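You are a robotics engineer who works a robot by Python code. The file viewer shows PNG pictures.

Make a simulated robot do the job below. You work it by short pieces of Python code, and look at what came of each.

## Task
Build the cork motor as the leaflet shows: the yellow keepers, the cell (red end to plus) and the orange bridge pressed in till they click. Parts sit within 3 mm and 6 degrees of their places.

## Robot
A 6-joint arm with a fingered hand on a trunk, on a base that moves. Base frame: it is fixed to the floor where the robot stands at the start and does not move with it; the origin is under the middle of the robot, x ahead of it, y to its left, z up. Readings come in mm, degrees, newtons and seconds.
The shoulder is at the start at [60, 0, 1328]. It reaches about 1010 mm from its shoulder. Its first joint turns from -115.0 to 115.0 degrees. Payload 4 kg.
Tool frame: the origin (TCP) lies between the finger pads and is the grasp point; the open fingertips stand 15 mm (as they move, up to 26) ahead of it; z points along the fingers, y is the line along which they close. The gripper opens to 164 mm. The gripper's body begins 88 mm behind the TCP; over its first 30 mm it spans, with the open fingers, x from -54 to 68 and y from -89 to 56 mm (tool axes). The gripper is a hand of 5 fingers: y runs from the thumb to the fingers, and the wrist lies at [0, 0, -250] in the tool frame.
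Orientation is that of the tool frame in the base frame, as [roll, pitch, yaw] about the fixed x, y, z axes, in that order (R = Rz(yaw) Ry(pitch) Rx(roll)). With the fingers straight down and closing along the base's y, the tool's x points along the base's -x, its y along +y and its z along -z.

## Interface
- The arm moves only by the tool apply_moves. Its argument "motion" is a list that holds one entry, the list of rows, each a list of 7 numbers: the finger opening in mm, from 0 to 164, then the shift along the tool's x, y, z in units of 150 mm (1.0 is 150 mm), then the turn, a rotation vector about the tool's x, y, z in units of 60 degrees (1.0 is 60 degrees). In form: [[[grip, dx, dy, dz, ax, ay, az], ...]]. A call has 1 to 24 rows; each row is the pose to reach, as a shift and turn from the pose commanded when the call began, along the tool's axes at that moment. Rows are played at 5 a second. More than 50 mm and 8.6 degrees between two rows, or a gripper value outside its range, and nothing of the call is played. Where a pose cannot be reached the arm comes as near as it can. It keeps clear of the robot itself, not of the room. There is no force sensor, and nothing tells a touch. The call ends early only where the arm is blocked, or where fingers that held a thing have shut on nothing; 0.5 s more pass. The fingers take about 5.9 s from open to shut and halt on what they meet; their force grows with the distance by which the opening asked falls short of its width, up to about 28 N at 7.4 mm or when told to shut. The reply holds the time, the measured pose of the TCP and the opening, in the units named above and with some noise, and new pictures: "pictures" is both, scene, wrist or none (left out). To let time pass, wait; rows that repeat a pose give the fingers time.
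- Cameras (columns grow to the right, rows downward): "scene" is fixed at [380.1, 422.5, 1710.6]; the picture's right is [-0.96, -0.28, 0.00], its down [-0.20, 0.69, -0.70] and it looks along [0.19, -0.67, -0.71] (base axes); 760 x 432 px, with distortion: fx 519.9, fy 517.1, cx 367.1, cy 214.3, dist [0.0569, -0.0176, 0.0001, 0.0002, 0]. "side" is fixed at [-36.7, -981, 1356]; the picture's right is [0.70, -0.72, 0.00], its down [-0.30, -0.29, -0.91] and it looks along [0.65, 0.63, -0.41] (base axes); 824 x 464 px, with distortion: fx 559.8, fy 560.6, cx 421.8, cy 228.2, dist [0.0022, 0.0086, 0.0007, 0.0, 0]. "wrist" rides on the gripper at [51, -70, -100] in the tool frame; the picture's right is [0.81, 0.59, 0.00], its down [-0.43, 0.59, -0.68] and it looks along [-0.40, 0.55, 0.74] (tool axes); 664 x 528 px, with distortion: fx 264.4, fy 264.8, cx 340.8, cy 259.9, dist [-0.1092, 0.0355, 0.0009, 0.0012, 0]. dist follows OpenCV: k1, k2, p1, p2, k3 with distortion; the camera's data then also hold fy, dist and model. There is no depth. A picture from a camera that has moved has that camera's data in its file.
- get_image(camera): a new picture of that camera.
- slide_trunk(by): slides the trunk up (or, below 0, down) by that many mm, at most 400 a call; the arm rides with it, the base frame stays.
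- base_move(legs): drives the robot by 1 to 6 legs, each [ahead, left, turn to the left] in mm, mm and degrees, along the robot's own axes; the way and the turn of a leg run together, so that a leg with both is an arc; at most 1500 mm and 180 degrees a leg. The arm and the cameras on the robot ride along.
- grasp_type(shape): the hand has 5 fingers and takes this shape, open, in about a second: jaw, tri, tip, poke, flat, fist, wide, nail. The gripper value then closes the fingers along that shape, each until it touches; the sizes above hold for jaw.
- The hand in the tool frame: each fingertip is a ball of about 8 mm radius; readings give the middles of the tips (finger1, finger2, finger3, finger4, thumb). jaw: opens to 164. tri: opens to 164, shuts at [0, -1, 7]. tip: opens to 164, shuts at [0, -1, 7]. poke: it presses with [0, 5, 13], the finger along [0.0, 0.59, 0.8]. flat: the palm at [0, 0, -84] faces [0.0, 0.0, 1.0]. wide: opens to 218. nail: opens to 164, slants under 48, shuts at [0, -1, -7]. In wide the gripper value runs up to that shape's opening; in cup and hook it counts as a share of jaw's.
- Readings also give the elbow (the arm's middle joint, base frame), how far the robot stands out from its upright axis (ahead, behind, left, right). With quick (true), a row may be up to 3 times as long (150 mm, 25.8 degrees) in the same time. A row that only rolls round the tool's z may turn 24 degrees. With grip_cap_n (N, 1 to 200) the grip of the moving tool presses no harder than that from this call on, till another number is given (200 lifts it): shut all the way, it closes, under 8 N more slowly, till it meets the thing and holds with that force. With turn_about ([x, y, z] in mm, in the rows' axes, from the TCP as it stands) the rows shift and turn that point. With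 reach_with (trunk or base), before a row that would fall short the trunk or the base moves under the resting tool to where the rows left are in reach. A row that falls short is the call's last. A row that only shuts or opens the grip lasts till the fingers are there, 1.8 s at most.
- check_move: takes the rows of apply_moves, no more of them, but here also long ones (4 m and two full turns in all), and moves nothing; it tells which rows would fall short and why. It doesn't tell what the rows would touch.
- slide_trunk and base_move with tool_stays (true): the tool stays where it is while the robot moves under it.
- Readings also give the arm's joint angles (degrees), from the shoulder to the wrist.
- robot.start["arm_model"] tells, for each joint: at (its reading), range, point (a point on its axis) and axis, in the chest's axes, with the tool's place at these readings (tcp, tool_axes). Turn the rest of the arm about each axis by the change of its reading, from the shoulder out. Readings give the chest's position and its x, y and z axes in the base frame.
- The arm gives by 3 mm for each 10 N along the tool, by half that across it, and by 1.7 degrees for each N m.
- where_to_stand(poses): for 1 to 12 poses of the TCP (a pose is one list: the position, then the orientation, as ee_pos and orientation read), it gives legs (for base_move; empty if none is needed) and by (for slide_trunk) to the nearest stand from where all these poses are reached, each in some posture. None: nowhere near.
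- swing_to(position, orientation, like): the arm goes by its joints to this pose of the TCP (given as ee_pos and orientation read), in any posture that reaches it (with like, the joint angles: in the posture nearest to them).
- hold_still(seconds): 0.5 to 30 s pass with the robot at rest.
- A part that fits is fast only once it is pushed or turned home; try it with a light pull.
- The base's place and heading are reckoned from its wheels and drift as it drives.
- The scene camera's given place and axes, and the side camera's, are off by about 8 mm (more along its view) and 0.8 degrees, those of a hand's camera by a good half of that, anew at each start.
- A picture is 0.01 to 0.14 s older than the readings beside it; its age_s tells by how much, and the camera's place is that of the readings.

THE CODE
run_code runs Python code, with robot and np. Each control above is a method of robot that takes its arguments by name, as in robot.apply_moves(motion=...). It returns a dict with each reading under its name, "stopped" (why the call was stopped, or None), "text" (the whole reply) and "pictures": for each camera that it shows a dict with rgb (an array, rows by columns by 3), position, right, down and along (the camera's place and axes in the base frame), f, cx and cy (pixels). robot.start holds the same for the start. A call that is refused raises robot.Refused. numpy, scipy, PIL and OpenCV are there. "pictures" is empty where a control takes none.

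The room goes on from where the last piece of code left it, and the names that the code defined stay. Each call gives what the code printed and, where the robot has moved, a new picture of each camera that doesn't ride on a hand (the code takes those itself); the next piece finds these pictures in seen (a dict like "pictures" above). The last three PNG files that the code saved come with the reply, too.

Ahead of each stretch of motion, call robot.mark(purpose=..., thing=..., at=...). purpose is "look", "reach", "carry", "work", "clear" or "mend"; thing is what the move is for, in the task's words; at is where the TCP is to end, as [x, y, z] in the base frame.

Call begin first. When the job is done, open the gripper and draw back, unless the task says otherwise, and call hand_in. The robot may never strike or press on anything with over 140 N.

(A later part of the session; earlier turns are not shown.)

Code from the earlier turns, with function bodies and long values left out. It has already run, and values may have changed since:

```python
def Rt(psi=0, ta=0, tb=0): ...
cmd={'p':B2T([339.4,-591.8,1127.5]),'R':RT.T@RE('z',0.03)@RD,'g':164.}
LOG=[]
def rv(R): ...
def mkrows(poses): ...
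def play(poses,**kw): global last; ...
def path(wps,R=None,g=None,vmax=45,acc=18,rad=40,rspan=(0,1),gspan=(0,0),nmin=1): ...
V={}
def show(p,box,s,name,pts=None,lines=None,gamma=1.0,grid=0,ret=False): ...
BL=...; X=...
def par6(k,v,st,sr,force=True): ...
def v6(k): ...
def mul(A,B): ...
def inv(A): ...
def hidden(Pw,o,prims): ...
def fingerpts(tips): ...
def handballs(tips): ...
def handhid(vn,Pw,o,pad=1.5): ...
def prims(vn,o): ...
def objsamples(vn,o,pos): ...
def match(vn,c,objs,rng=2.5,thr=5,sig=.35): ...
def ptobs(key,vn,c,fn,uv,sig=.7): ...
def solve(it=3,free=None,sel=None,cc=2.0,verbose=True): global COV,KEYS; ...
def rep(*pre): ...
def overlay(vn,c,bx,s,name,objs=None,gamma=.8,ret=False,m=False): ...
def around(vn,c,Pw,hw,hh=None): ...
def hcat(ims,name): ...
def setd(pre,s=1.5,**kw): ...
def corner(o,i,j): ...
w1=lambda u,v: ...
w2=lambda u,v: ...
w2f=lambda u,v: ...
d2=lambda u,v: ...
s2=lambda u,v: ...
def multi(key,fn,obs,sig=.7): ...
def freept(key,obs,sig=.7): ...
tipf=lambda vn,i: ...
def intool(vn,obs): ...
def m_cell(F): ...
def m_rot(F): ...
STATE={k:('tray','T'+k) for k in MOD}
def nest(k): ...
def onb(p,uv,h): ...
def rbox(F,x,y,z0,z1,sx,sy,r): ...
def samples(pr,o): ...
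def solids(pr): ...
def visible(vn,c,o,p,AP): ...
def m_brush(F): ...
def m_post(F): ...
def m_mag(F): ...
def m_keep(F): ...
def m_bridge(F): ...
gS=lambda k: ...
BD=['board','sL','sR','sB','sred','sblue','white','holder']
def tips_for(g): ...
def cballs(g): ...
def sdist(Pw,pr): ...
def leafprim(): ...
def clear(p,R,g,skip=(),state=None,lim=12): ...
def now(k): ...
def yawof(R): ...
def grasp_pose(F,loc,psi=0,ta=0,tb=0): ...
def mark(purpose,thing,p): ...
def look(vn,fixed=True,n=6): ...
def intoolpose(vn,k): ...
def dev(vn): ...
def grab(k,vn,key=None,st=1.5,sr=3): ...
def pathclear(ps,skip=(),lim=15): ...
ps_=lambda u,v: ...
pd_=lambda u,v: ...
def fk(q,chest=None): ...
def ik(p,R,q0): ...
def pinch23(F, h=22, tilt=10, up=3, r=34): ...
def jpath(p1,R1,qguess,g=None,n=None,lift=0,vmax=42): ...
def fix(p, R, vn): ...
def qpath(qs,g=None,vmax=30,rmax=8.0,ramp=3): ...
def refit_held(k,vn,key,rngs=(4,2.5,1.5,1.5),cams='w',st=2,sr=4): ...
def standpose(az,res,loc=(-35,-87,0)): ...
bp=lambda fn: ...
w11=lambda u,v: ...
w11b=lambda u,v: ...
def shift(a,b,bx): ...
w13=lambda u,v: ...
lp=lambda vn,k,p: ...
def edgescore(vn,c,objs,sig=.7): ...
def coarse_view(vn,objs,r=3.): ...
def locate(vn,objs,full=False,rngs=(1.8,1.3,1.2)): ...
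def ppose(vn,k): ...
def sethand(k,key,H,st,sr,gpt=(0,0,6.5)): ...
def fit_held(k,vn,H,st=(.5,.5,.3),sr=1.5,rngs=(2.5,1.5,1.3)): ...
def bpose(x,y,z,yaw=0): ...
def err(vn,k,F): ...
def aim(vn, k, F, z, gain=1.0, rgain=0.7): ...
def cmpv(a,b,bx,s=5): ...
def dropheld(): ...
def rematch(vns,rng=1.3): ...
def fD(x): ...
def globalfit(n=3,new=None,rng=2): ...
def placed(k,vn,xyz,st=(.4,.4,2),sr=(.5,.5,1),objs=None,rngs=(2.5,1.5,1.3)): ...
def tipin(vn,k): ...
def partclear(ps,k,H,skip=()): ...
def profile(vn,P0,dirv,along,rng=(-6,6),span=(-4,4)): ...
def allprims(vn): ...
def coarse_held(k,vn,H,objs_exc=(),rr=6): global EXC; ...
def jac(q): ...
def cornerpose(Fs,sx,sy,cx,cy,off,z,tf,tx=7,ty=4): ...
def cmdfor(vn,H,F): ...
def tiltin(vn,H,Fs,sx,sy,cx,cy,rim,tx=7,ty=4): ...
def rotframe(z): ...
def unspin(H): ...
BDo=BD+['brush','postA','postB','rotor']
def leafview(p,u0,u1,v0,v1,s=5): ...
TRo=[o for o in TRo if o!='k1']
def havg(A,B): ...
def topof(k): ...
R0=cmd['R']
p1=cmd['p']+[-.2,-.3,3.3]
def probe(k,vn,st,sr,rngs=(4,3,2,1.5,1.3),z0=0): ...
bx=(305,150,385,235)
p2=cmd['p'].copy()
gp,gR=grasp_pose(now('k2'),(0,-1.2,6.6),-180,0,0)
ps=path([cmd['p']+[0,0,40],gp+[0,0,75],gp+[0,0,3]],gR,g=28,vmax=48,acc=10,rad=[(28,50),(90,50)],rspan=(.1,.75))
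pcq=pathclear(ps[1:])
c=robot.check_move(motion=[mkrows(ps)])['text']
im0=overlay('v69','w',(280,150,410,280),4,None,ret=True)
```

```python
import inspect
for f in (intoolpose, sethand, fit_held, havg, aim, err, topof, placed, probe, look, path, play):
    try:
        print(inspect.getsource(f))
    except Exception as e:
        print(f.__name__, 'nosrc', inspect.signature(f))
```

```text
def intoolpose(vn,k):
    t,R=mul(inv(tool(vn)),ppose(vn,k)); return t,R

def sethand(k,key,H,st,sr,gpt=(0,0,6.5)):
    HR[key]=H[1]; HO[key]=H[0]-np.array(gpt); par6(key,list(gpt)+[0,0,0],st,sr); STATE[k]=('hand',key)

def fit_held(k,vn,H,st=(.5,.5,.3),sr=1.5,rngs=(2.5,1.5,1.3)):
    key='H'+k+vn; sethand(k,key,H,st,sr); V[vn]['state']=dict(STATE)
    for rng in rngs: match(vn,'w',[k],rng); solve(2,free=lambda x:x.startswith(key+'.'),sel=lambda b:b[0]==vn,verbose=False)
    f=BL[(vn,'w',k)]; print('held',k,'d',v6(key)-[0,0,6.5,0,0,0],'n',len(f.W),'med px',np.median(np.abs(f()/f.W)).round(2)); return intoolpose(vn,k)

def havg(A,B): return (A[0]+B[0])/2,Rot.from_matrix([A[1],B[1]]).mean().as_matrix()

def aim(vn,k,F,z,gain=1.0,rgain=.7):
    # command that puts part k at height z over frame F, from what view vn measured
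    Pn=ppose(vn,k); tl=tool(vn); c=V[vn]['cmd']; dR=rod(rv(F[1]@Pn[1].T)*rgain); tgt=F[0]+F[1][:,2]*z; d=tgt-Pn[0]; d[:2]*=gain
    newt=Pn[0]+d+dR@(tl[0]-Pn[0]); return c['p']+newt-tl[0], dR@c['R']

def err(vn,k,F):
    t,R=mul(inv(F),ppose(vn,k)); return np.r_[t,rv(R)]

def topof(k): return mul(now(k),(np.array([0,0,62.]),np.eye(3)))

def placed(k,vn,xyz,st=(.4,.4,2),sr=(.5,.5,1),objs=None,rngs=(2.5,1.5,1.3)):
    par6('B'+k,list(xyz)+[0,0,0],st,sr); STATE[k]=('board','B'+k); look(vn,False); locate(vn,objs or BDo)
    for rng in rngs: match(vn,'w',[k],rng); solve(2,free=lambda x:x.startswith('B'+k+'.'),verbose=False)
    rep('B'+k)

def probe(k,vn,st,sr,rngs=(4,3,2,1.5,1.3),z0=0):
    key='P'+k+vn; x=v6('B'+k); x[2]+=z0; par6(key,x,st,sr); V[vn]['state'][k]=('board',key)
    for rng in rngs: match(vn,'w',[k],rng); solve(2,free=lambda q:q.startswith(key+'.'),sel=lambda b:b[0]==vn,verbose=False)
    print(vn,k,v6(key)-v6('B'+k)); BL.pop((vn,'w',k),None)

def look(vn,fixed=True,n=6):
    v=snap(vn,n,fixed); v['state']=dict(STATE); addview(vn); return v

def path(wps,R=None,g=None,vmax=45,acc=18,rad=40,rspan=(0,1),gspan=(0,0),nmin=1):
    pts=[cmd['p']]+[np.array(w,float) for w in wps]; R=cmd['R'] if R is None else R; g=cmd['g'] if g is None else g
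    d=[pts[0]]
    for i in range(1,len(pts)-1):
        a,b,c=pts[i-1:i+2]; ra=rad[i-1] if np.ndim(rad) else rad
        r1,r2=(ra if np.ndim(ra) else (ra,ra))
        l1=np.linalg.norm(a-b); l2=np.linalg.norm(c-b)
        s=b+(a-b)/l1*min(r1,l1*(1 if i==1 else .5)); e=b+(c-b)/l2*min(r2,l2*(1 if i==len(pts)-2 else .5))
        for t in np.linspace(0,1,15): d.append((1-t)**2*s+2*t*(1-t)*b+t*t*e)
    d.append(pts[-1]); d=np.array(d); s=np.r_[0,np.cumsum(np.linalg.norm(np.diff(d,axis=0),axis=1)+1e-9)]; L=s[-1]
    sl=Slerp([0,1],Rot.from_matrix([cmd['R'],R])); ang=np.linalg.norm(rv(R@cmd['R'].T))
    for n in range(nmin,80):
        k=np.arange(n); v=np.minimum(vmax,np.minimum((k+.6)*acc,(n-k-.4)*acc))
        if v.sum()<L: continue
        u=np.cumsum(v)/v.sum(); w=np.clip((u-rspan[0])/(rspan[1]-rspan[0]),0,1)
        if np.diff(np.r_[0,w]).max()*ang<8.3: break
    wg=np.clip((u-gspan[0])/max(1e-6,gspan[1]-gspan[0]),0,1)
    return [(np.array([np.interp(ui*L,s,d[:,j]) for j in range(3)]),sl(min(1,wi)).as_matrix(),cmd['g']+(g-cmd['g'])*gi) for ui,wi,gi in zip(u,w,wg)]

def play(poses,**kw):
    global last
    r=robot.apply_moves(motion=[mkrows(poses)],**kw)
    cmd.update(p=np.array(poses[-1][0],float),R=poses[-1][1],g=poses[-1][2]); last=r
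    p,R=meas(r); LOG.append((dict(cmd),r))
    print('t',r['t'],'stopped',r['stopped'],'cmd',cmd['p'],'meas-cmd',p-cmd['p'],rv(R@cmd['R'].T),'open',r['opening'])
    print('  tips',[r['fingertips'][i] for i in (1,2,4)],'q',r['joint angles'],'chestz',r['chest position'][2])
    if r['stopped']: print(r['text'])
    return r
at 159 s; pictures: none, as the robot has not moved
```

```python
R=cmd['R']; p1=cmd['p']+np.array([-1.1,0,-2.8])
mark('reach','yellow keeper',p1)
play([(p1,R,22),(p1,R,10.5),(p1,R,10.5)],grip_cap_n=3)
look('v71',False); locate('v71',[o for o in TRo if o!='k2'])
print(tipin('v71','k2'))
Hn=intoolpose('v71','k2'); print(Hn[0],rv(Hn[1]))
Hf=fit_held('k2','v71',Hn); print(Hf[0],rv(Hf[1]))
overlay('v71','w')
```

```text
t 160.3 stopped None cmd [ 660.06 -512.54  885.81] meas-cmd [ 0.84  0.66 -1.21] [0.4  0.1  0.24] open 12.9
  tips [[8.1, 11.7, 6.7], [-7.7, 11.6, 7.4], [-0.1, -15.0, 6.9]] q [69.9, 63.5, 0.0, 82.7, 0.4, 34.0, 40.0] chestz 1326.1
v71 coarse [ 0.47 -0.88  0.41] n 107 med px 0.26 t [ 0.35 -0.86  0.51  0.15  0.11 -0.1 ] dev [ 1.27  0.04 -0.94  0.52  0.17  0.09]
[ 0.15 -1.1   6.36]
[-0.12 -1.03 12.87] [179.42   0.14  -0.42]
held k2 d [ 0.39 -0.62  0.28 -1.28 -1.06 -0.73] n 48 med px 0.09
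[ 0.14 -1.51 13.17] [178.14  -1.02   1.23]
Traceback (most recent call last):
  File "code98", line 8, in <module>
    overlay('v71','w')
    ~~~~~~~^^^^^^^^^^^
TypeError: overlay() missing 3 required positional arguments: 'bx', 's', and 'name'
at 160 s; pictures: scene, side
```

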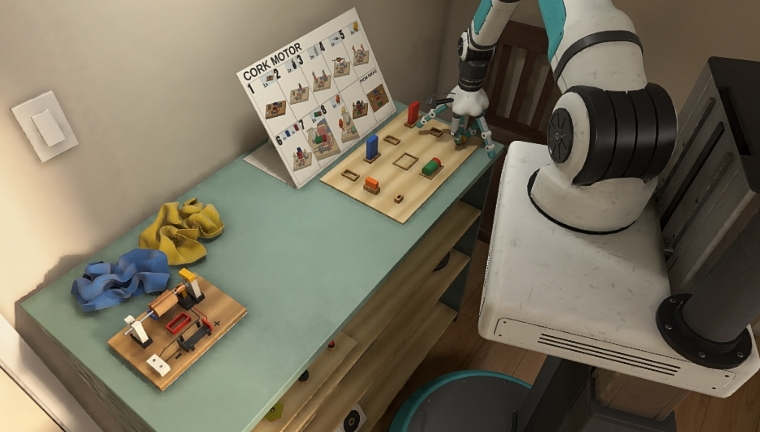

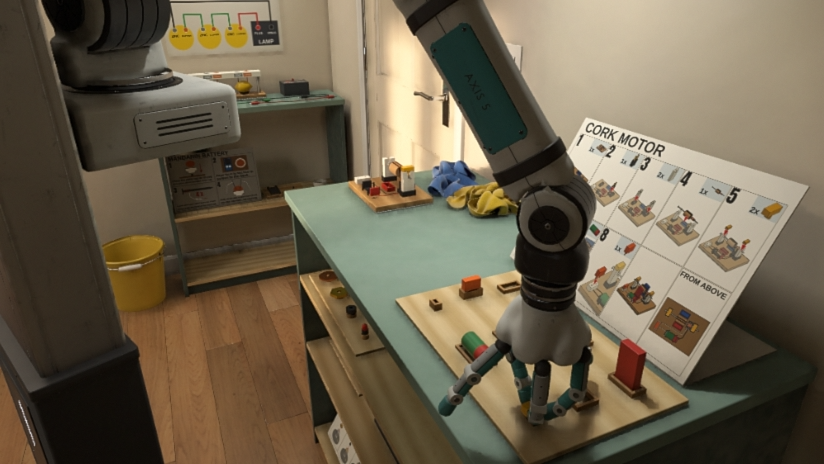

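```python
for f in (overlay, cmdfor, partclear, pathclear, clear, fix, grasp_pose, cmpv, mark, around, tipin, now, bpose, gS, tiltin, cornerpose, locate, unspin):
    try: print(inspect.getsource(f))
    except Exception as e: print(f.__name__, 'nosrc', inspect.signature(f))
for i,(c,r) in enumerate(LOG[-14:]): print(len(LOG)-14+i, r['t'], c['p'], c['g'], rv(c['R']@Rt(-180,0,0).T))
```

```text
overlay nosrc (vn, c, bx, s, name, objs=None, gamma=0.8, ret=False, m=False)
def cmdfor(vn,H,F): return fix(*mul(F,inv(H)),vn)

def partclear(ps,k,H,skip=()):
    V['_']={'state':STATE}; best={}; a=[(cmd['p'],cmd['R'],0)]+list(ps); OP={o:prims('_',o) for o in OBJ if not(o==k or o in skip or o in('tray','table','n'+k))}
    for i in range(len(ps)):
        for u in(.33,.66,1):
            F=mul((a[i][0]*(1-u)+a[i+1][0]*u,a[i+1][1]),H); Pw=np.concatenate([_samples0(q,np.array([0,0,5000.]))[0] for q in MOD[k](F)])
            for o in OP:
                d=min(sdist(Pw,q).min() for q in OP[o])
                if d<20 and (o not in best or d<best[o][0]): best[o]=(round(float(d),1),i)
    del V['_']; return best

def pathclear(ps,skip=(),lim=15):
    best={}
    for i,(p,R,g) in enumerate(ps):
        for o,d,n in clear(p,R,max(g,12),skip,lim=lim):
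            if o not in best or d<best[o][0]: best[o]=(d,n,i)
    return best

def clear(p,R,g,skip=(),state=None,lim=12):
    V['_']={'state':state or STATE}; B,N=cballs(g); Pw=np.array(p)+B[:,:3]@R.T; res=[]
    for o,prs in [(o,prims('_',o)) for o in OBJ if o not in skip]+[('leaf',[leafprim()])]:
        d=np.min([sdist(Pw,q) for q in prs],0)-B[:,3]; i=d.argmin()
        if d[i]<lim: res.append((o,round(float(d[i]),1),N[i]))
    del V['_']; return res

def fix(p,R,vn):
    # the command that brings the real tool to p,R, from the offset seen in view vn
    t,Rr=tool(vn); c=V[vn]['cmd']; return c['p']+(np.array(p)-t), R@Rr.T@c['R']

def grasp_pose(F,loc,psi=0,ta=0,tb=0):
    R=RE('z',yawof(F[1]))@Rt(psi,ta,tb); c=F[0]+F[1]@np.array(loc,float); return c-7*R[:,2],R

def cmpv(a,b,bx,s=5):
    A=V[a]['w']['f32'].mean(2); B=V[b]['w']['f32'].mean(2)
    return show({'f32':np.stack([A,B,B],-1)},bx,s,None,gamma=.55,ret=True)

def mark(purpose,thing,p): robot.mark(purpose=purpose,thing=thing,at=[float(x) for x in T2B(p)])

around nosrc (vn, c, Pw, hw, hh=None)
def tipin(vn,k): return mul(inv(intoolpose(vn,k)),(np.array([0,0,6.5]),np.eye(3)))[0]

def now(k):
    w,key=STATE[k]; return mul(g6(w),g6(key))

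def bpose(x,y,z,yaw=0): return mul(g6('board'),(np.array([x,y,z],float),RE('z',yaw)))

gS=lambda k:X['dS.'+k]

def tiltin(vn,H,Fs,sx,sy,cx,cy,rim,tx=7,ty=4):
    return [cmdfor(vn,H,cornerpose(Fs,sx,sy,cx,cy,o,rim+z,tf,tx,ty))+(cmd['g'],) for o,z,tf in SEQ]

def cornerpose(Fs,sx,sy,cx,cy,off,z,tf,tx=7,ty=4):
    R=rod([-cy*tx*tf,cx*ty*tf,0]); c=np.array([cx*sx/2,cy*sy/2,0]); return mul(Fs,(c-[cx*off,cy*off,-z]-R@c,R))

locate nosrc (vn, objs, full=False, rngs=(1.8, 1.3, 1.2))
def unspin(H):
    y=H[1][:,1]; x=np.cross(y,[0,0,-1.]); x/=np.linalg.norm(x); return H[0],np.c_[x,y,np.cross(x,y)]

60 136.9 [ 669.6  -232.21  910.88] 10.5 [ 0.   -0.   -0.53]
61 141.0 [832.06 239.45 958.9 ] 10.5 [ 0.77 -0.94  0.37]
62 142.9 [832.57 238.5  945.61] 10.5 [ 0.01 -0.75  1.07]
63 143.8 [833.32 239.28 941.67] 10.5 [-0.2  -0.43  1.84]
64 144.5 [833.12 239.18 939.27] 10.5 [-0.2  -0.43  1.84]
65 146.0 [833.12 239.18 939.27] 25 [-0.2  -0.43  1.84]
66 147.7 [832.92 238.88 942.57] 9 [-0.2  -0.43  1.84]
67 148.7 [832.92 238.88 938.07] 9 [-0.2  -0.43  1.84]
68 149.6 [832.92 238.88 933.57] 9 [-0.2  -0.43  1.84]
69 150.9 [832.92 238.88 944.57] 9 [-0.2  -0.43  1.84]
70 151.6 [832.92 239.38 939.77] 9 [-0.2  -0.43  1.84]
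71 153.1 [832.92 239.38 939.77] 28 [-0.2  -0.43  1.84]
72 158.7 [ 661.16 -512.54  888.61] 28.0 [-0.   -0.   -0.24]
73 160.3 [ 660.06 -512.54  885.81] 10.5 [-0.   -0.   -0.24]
at 160 s; pictures: none, as the robot has not moved
```

```python
TRo=[o for o in TRo if o!='k2']
H=havg(Hn,Hf); sethand('k2','Hk2a',H,(.5,.5,.3),1.5)
Fs=topof('postB'); print(Fs[0],rv(Fs[1]))
FsA=topof('postA'); print(FsA[0],rv(FsA[1]))
Fh=mul(Fs,(np.array([0,0,20.]),np.eye(3)))
tp,tR=mul(Fh,inv(H)); print(tp,rv(tR@Rt(-180,0,0).T))
p0=cmd['p'].copy(); R0=cmd['R']
pre=[(p0+[0,0,z],R0,10.5) for z in (2,7,14)]
sv=dict(cmd); cmd['p']=pre[-1][0]
ps=path([p0+[0,0,55],tp+[0,0,35],tp],tR,10.5,vmax=49,acc=16,rad=[(35,60),(110,30)],rspan=(.1,.75))
cmd.update(sv); ps=pre+ps; print(len(ps))
for q in ps: print(q[0])
print(pathclear(ps,skip=('k2',))); print(partclear(ps,'k2',H))
print(robot.check_move(motion=[mkrows(ps[:24])])['text'][:400])
```

```text
[833.1  361.77 930.24] [ 0.14 -0.22 -0.35]
[832.88 241.18 929.95] [ 0.14 -0.22 -0.07]
[832.89 360.14 963.23] [ 1.35 -0.49 -0.63]
25
[ 660.06 -512.54  887.81]
[ 660.06 -512.54  892.81]
[ 660.06 -512.54  899.81]
[ 660.1  -512.32  909.34]
[ 662.42 -500.64  930.93]
[ 669.94 -462.64  943.86]
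[ 679.37 -415.    947.23]
[ 688.81 -367.34  950.36]
[ 698.25 -319.68  953.5 ]
[ 707.69 -272.02  956.63]
[ 717.13 -224.36  959.77]
[ 726.57 -176.7   962.9 ]
[ 736.01 -129.04  966.04]
[745.45 -81.38 969.18]
[754.88 -33.72 972.31]
[764.32  13.94 975.45]
[773.76  61.6  978.58]
[783.2  109.26 981.72]
[792.64 156.92 984.85]
[802.08 204.58 987.99]
[811.52 252.24 991.13]
[820.97 299.97 992.3 ]
[828.92 340.1  987.2 ]
[832.75 359.43 972.69]
[832.89 360.14 963.23]
{'tray': (14.2, (1, 2), 0), 'nk2': (1.4, (1, 2), 0)}
{'postB': (20.0, 24)}
every row is in reach
fingertips at the last pose, as now bent (base frame): [[1017.0, 45.0, 980.0], [909.0, 36.0, 966.0], [894.0, 42.0, 966.0], [820.0, 118.0, 976.0], [911.0, 64.0, 966.0]]
at 160 s; pictures: scene, side
```

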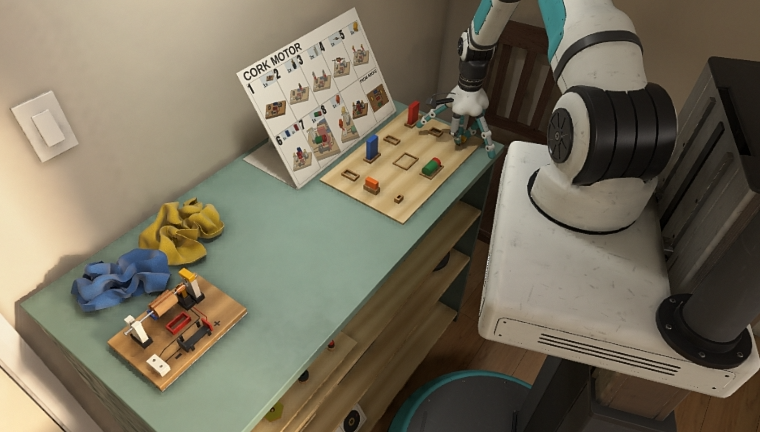

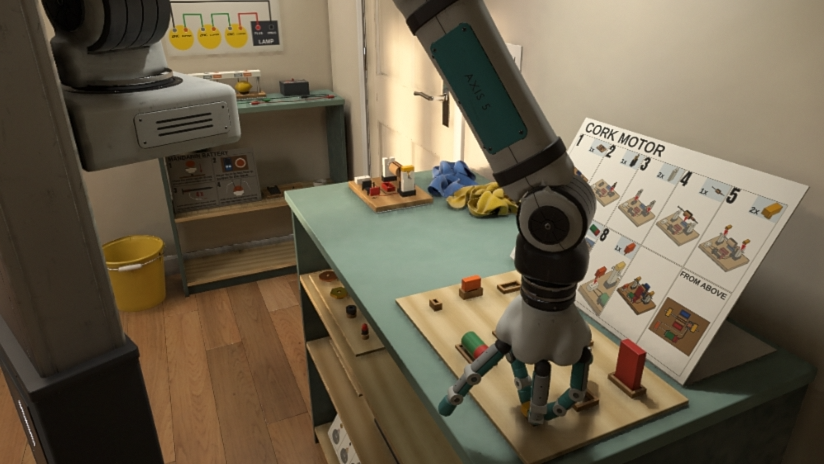

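```python
pre=[(p0+[0,0,z],R0,10.5) for z in (3,10)]
sv=dict(cmd); cmd['p']=pre[-1][0]
ps=path([p0+[0,0,57],tp+[0,0,33],tp],tR,10.5,vmax=49.5,acc=17,rad=[(33,60),(110,28)],rspan=(.1,.75))
cmd.update(sv); ps=pre+ps; print(len(ps),[q[0] for q in ps[:5]])
if len(ps)<=24:
    mark('carry','yellow keeper',tp-[0,0,20])
    play(ps)
    look('v72',False); locate('v72',BDo)
    H2=fit_held('k2','v72',H); print(H2[0],rv(H2[1])); print(err('v72','k2',Fs))
    overlay('v72','w',around('v72','w',Fs[0]+[0,0,10],70),6,'o.png',gamma=.6)
    show(V['v72']['w'],around('v72','w',Fs[0]+[0,0,10],70),6,'o2.png',gamma=.6)
```

```text
24 [array([ 660.06, -512.54,  888.81]), array([ 660.06, -512.54,  895.81]), array([ 660.06, -512.54,  905.81]), array([ 661.67, -504.39,  930.24]), array([ 669.42, -465.29,  945.3 ])]
t 166.5 stopped None cmd [832.89 360.14 963.23] meas-cmd [ 1.17 -0.31  0.37] [-0.06 -0.02  0.04] open 12.5
  tips [[8.2, 11.9, 6.7], [-8.4, 11.5, 6.6], [-0.1, -15.0, 6.9]] q [-16.6, 67.9, 0.0, 58.6, 1.0, 52.1, 126.8] chestz 1327.4
v72 coarse [ 0.38  0.   -0.2 ] n 289 med px 0.2 t [ 0.36 -0.14 -0.83 -0.03 -0.02 -0.08] dev [ 1.35  0.49 -0.48 -0.05 -0.02 -0.04]
held k2 d [ 0.19 -0.67 -0.14  1.47 -1.33  1.9 ] n 51 med px 0.22
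[ 0.1  -2.11 12.85] [-179.71   -2.5    -2.52]
[ 1.44  1.32 19.71  1.44  1.34 -1.9 ]
at 167 s; pictures: scene, side, o.png, o2.png
```

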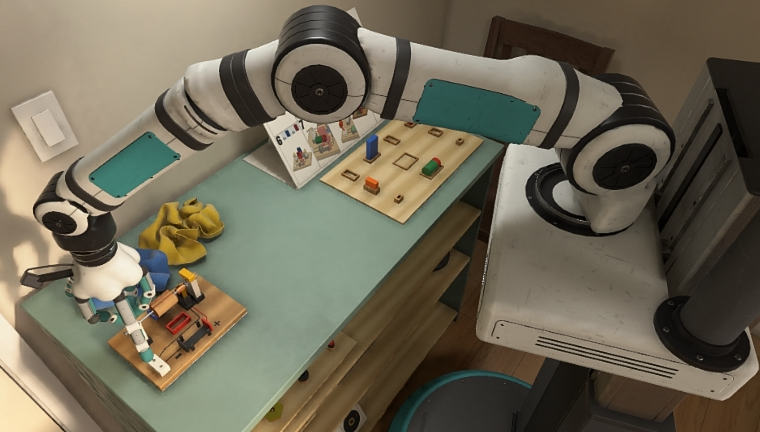

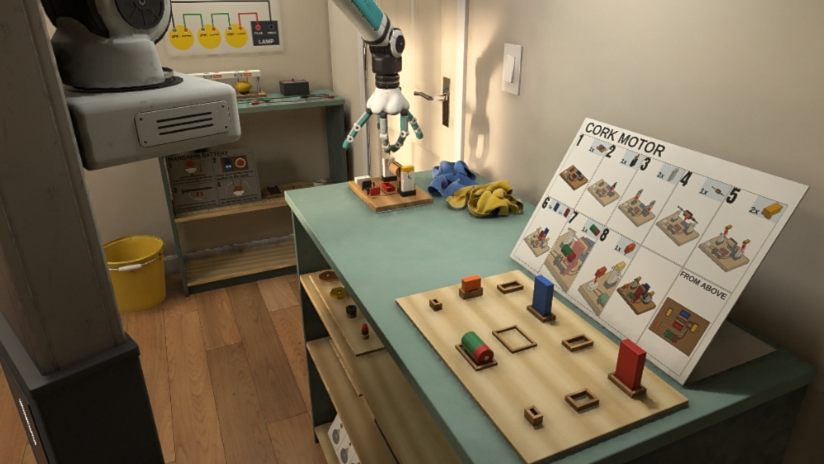

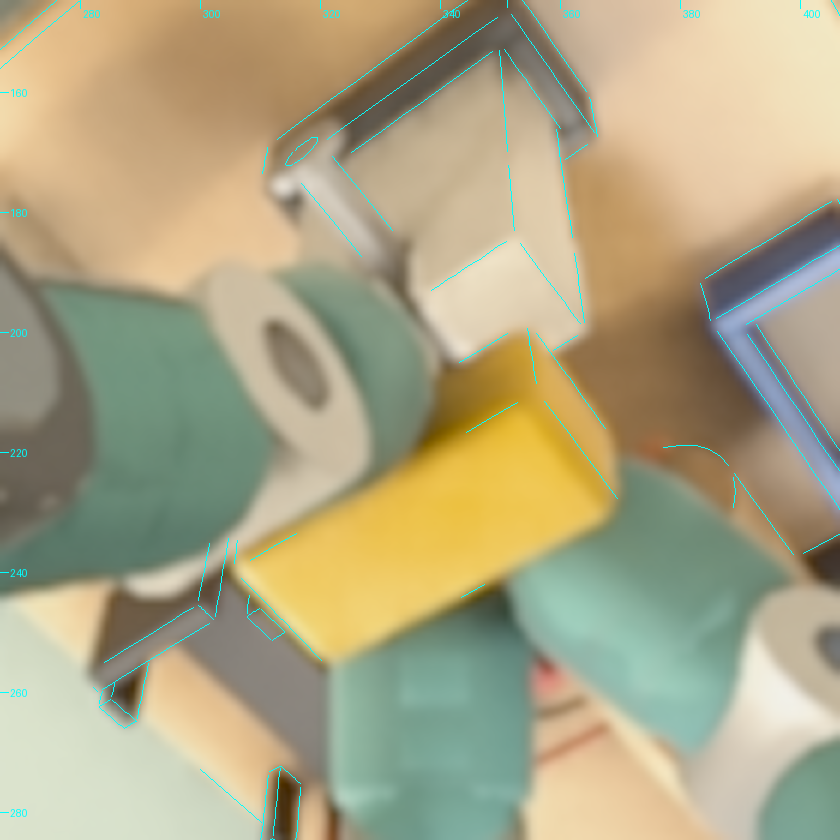

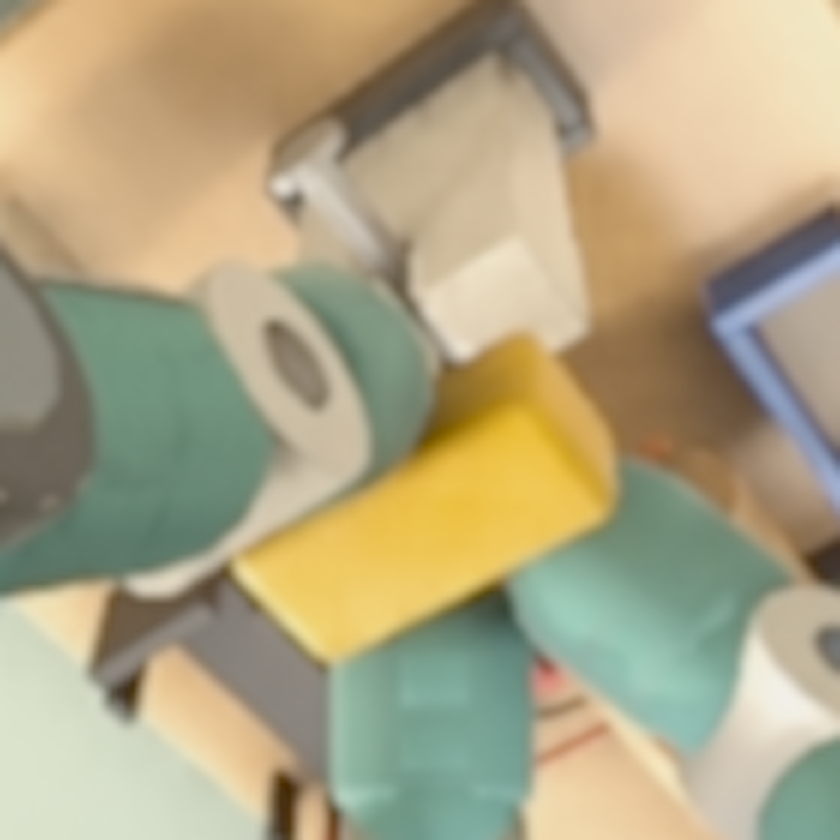

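```python
_hh=handhid
def withpad(pad,fn):
    global handhid
    handhid=lambda vn,Pw,o,p=1.5:_hh(vn,Pw,o,pad)
    try: return fn()
    finally: handhid=_hh
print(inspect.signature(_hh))
ims=[]
for vn in ('v71','v72'):
    Hx=withpad(-2.5,lambda:fit_held('k2',vn,H)); print(Hx[0],rv(Hx[1]@np.diag([1,-1,-1.])))
    ims.append(withpad(-2.5,lambda:overlay(vn,'w',(295,180,385,270),7,None,objs=['k2','postB'],gamma=.6,ret=True,m=True)))
print(err('v72','k2',Fs))
hcat(ims,'o.png')
print([ (k,v6(k[:-2])) for k in X if k.startswith('Hk1') and k.endswith('.x')])
print([(vn,intoolpose(vn,'k1')[0],rv(intoolpose(vn,'k1')[1]@np.diag([1,-1,-1.])),err(vn,'k1',FsA)) for vn in V if V[vn]['state'].get('k1',('',))[0]=='hand'])
```

```text
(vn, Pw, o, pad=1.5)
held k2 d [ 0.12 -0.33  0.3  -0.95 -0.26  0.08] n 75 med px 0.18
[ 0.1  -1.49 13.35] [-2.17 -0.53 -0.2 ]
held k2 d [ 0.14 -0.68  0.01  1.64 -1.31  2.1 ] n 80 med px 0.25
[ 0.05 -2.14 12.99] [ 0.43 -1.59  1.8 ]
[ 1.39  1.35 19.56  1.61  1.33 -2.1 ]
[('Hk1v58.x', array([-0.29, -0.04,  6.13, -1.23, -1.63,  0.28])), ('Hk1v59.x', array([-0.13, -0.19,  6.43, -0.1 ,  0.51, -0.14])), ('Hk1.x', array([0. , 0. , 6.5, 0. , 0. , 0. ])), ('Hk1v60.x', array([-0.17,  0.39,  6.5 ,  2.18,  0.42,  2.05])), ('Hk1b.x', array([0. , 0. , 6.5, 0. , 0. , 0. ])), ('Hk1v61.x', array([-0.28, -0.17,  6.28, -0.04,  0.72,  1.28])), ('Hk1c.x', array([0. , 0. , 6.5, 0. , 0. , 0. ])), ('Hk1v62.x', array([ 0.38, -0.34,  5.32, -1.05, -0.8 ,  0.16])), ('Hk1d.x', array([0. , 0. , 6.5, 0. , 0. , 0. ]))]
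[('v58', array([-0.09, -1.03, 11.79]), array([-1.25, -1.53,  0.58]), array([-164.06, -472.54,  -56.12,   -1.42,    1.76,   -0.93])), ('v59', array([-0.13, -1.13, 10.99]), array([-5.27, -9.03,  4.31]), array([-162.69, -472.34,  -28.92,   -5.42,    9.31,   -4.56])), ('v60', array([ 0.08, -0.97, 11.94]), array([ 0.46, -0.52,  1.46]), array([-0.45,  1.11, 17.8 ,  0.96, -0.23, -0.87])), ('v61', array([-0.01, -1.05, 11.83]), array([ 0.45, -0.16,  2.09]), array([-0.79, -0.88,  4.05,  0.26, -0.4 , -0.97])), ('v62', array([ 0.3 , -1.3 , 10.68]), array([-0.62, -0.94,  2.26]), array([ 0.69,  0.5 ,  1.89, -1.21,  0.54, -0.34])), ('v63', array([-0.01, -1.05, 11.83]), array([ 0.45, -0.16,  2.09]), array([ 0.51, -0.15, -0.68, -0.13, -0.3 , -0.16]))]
at 167 s; pictures: o.png
```

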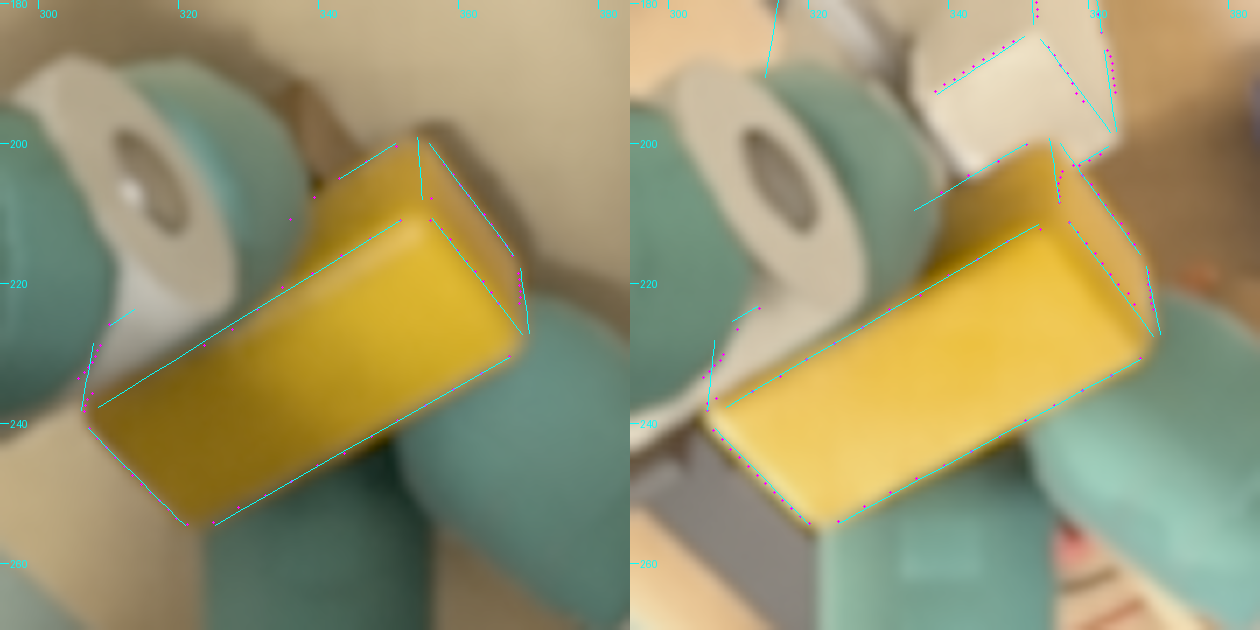

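```python
H=havg(H,Hx); sethand('k2','Hk2b',H,(.5,.5,.3),1.5); V['v72']['state']=dict(STATE); print(err('v72','k2',Fs))
pa,Ra=aim('v72','k2',Fs,4.,gain=.9,rgain=.8)
mark('carry','yellow keeper',pa-[0,0,4])
play([(pa+[0,0,11],Ra,10.5),(pa+[0,0,8],Ra,10.5),(pa+[0,0,5],Ra,10.5),(pa+[0,0,2.3],Ra,10.5),(pa,Ra,10.5)])
look('v73',False); locate('v73',BDo); print(err('v73','k2',Fs))
H3=withpad(-2,lambda:fit_held('k2','v73',H)); print(H3[0],rv(H3[1]@np.diag([1,-1,-1.]))); print(err('v73','k2',Fs))
hcat([withpad(-2,lambda:overlay('v73','w',(295,170,385,270),7,None,objs=['k2','postB','rotor'],gamma=.6,ret=True,m=True)),cmpv('v72','v73',(295,170,385,270),7)],'o.png')
```

```text
[ 1.37  0.91 19.54  0.78  0.65 -1.07]
t 167.9 stopped None cmd [831.62 359.5  947.7 ] meas-cmd [ 0.84 -0.26  2.  ] [-0.03  0.    0.08] open 12.5
  tips [[8.2, 11.9, 6.7], [-8.4, 11.5, 6.6], [-0.1, -15.0, 6.9]] q [-17.0, 69.3, 0.0, 58.2, -0.1, 51.2, 127.0] chestz 1327.4
v73 coarse [-0.47  0.88 -0.41] n 302 med px 0.18 t [-0.36  0.77 -0.98 -0.12  0.08 -0.11] dev [ 0.4   0.66  0.39 -0.2   0.1  -0.05]
[-0.84  0.23  4.86  0.    0.25 -0.22]
held k2 d [ 0.16 -0.56 -0.26  0.87 -0.49  1.24] n 76 med px 0.18
[ 0.17 -2.36 12.73] [ 0.48 -1.43  1.98]
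[-0.7   0.88  5.15  0.88  0.76 -1.44]
at 168 s; pictures: scene, side, o.png
```

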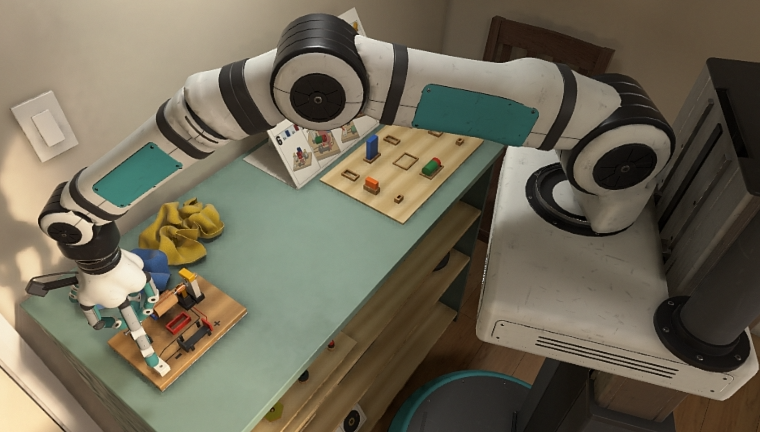

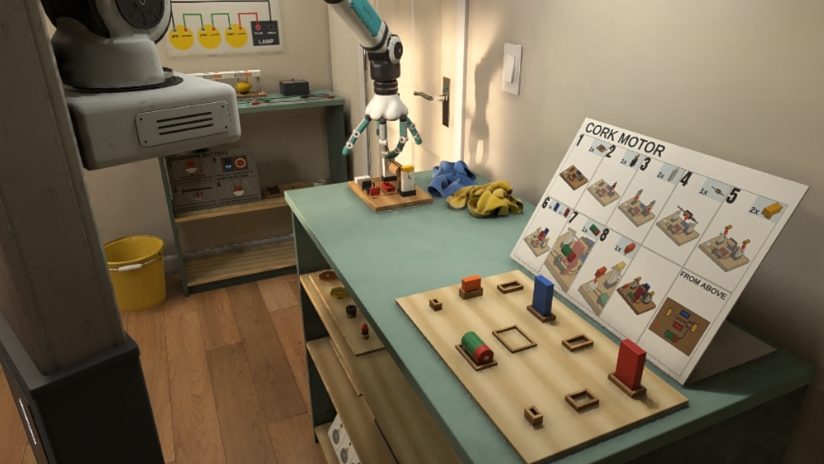

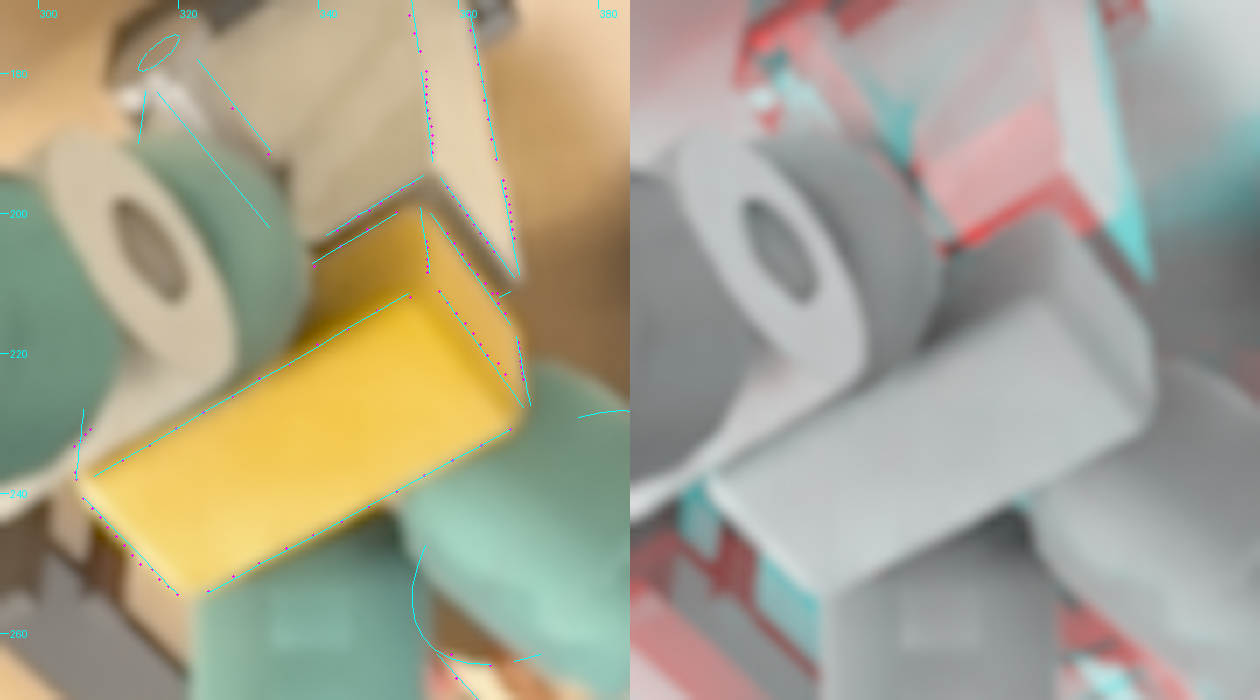

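```python
H=havg(H,H3); sethand('k2','Hk2c',H,(.5,.5,.3),1.5); V['v73']['state']=dict(STATE); print(err('v73','k2',Fs))
pa,Ra=aim('v73','k2',Fs,1.,gain=.7,rgain=.6)
play([(pa+[0,0,2],Ra,10.5),(pa,Ra,10.5)])
look('v74',False); locate('v74',BDo); print(err('v74','k2',Fs))
H3=withpad(-2,lambda:fit_held('k2','v74',H,st=(.5,.5,.8))); print(H3[0],rv(H3[1]@np.diag([1,-1,-1.]))); print(err('v74','k2',Fs))
hcat([withpad(-2,lambda:overlay('v74','w',(295,170,385,270),7,None,objs=['k2','postB','rotor'],gamma=.6,ret=True,m=True)),cmpv('v73','v74',(295,170,385,270),7)],'o.png')
```

```text
[-0.77  0.55  5.01  0.44  0.5  -0.83]
t 168.6 stopped None cmd [832.11 359.17 943.7 ] meas-cmd [0.55 0.68 0.4 ] [0.04 0.3  0.08] open 12.6
  tips [[8.2, 11.9, 6.7], [-8.4, 11.5, 6.6], [-0.1, -15.0, 6.9]] q [-17.0, 69.8, 0.0, 57.8, -0.1, 51.1, 126.5] chestz 1327.5
v74 coarse [-0.13 -0.18  0.2 ] n 317 med px 0.18 t [ 0.06 -0.02  0.34 -0.02 -0.01 -0.07] dev [ 0.13  0.43  0.5  -0.02  0.36 -0.04]
[-0.57 -0.03  1.12  0.36  0.47 -0.33]
held k2 d [ 0.16 -0.39 -0.63  0.27 -1.    0.97] n 79 med px 0.13
[ 0.19 -2.45 12.23] [ 0.31 -2.18  2.33]
[-0.5   0.38  1.76  0.62  1.48 -1.29]
at 169 s; pictures: scene, side, o.png
```

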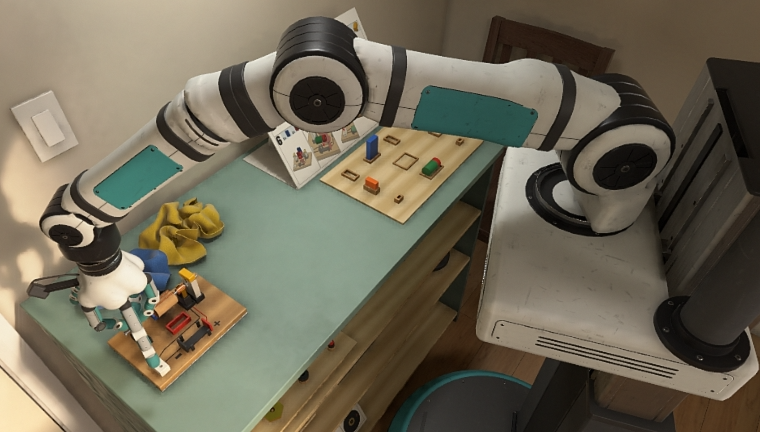

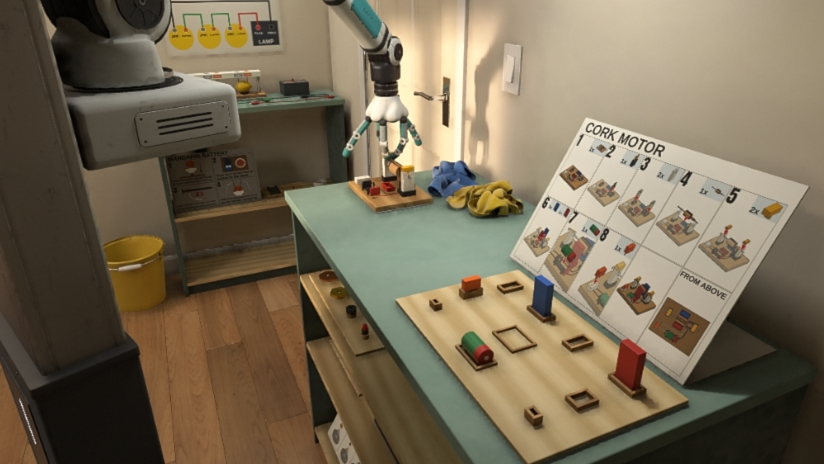

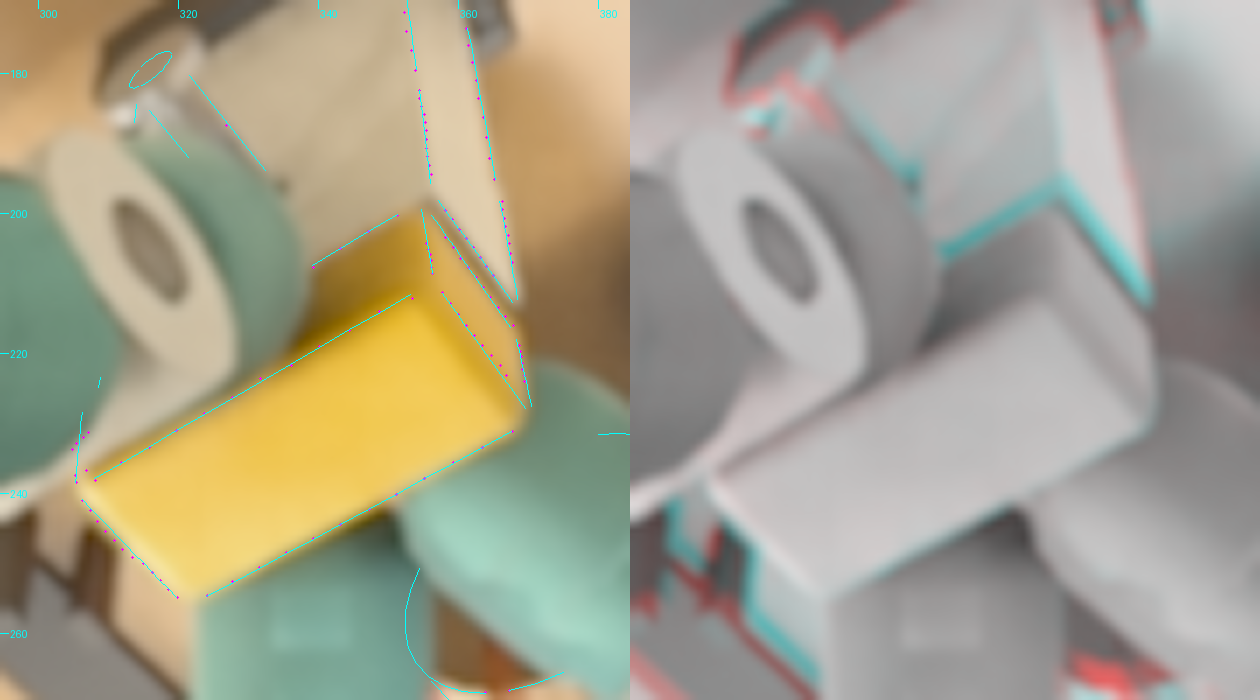

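```python
pk=cmd['p'].copy()+[.2,0,0]; Rk=cmd['R']
mark('work','yellow keeper',pk-[0,0,2])
play([(pk,Rk,10.5),(pk-[0,0,1],Rk,10.5),(pk-[0,0,3],Rk,10.5),(pk-[0,0,5],Rk,10.5),(pk-[0,0,7],Rk,10.5),(pk-[0,0,9],Rk,10.5)],grip_cap_n=9)
look('v75',False); locate('v75',BD+['brush','postA']); print(err('v75','k2',Fs))
H4=withpad(-2,lambda:fit_held('k2','v75',H3,st=(.5,.5,1.5))); print(H4[0],rv(H4[1]@np.diag([1,-1,-1.]))); print(err('v75','k2',Fs))
hcat([withpad(-2,lambda:overlay('v75','w',(295,170,385,270),7,None,objs=['k2','postB','rotor'],gamma=.6,ret=True,m=True)),cmpv('v74','v75',(295,170,385,270),7)],'o.png')
```

```text
t 170.3 stopped None cmd [832.31 359.17 934.7 ] meas-cmd [1.33 0.61 6.1 ] [0.24 0.11 0.18] open 13.5
  tips [[6.7, 12.3, 5.6], [-6.8, 11.3, 5.9], [-0.4, -13.1, 5.9]] q [-16.9, 70.7, 0.0, 56.8, -0.1, 51.1, 126.5] chestz 1326.8
v75 coarse [-0.18  0.82  1.08] n 246 med px 0.16 t [-0.15  0.44  0.51 -0.    0.02 -0.05] dev [0.76 1.24 5.93 0.19 0.15 0.02]
[ 0.36  1.23 -1.8   0.83  1.27 -1.22]
held k2 d [-0.02  0.15 -0.62 -1.15  0.63 -1.35] n 52 med px 0.18
[ 0.17 -2.18 11.65] [-0.85 -1.53  1.  ]
[ 0.34  0.96 -1.22 -0.33  0.6   0.1 ]
at 170 s; pictures: scene, side, o.png
```

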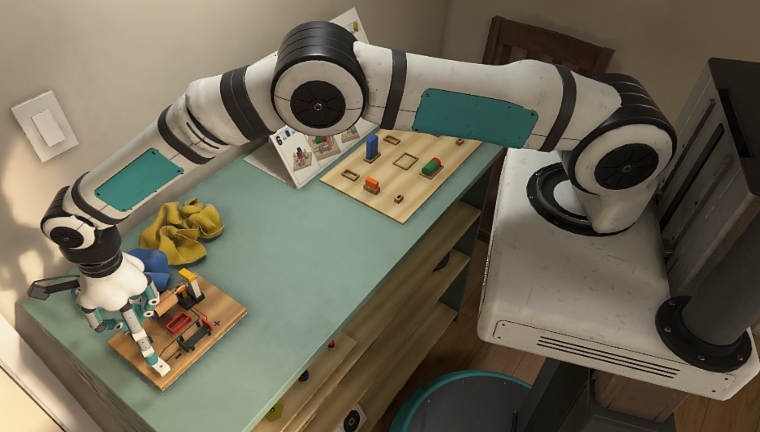

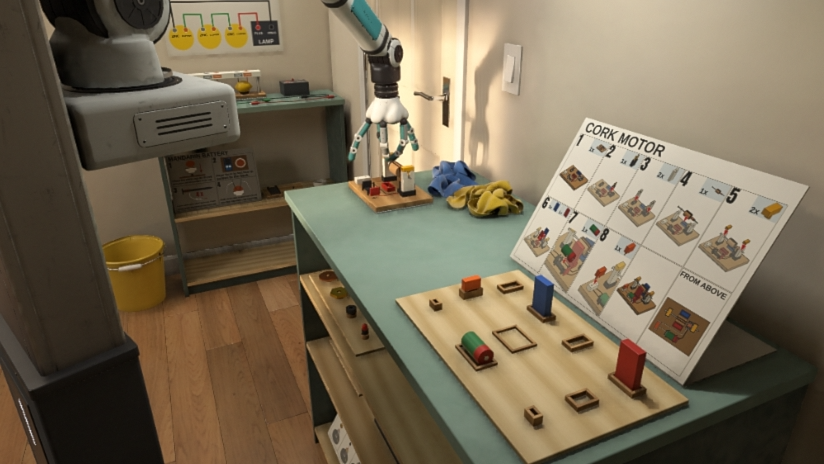

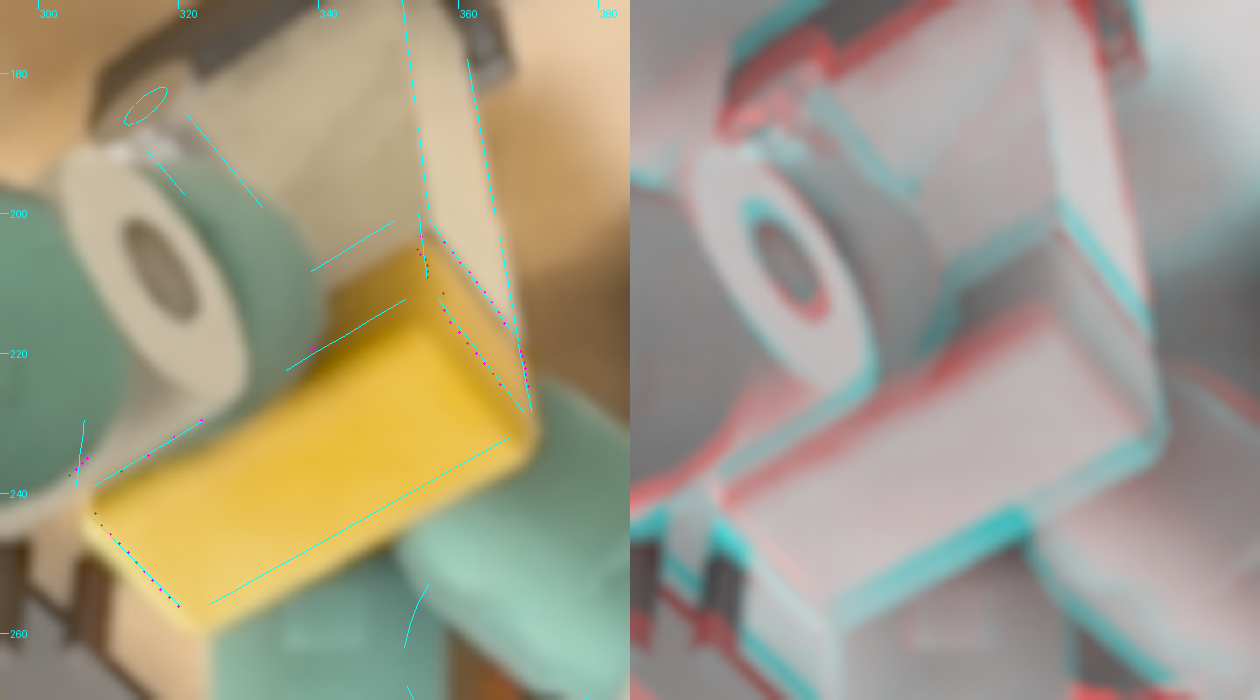

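```python
pq=cmd['p'].copy(); pq[2]=944.8
mark('work','yellow keeper',pq)
play([(pq-[0,0,6.5],Rk,10.5),(pq-[0,0,3.5],Rk,10.5),(pq-[0,0,1.5],Rk,10.5),(pq,Rk,10.5)])
look('v76',False); locate('v76',BD+['brush','postA'])
probe('rotor','v76',(.3,.3,2),(2,0,.3)); probe('postB','v76',(.3,.3,3),(1,1,.5),z0=1.5)
H5=withpad(-2,lambda:fit_held('k2','v76',(H3[0]+[0,1,-1.5],H3[1]),st=(.7,1,1.5),rngs=(4,3,2,1.5))); print(H5[0],rv(H5[1]@np.diag([1,-1,-1.]))); print(err('v76','k2',Fs))
hcat([withpad(-2,lambda:overlay('v76','w',(295,150,395,270),6,None,gamma=.6,ret=True)),cmpv('v74','v76',(295,150,395,270),6)],'o.png')
hcat([show(V[v]['w'],(295,150,395,270),6,None,gamma=.6,ret=True) for v in('v74','v76')],'o2.png')
```

```text
t 171.6 stopped None cmd [832.31 359.17 944.8 ] meas-cmd [ 0.73 -0.67  0.5 ] [0.04 0.3  0.08] open 13.0
  tips [[8.2, 10.6, 6.7], [-7.0, 11.0, 7.2], [0.4, -14.4, 5.9]] q [-17.0, 69.8, 0.0, 57.8, -0.1, 51.2, 126.5] chestz 1327.4
v76 coarse [-0.61  0.7  -0.22] n 242 med px 0.17 t [-0.74  0.29 -0.42  0.01 -0.02  0.03] dev [-0.26  0.57  0.12  0.03  0.34  0.04]
v76 rotor [ 0.7  -0.35 -0.65  4.53  0.    0.37]
v76 postB [ 0.08 -0.05  3.18  0.07 -0.5   0.08]
held k2 d [ 0.22 -0.82 -0.23  0.28  0.81 -0.27] n 78 med px 0.32
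[ 0.46 -2.29 10.49] [ 0.61 -1.38  2.05]
[-0.43  0.36  4.23  0.97  0.66 -0.92]
at 172 s; pictures: scene, side, o.png, o2.png
```

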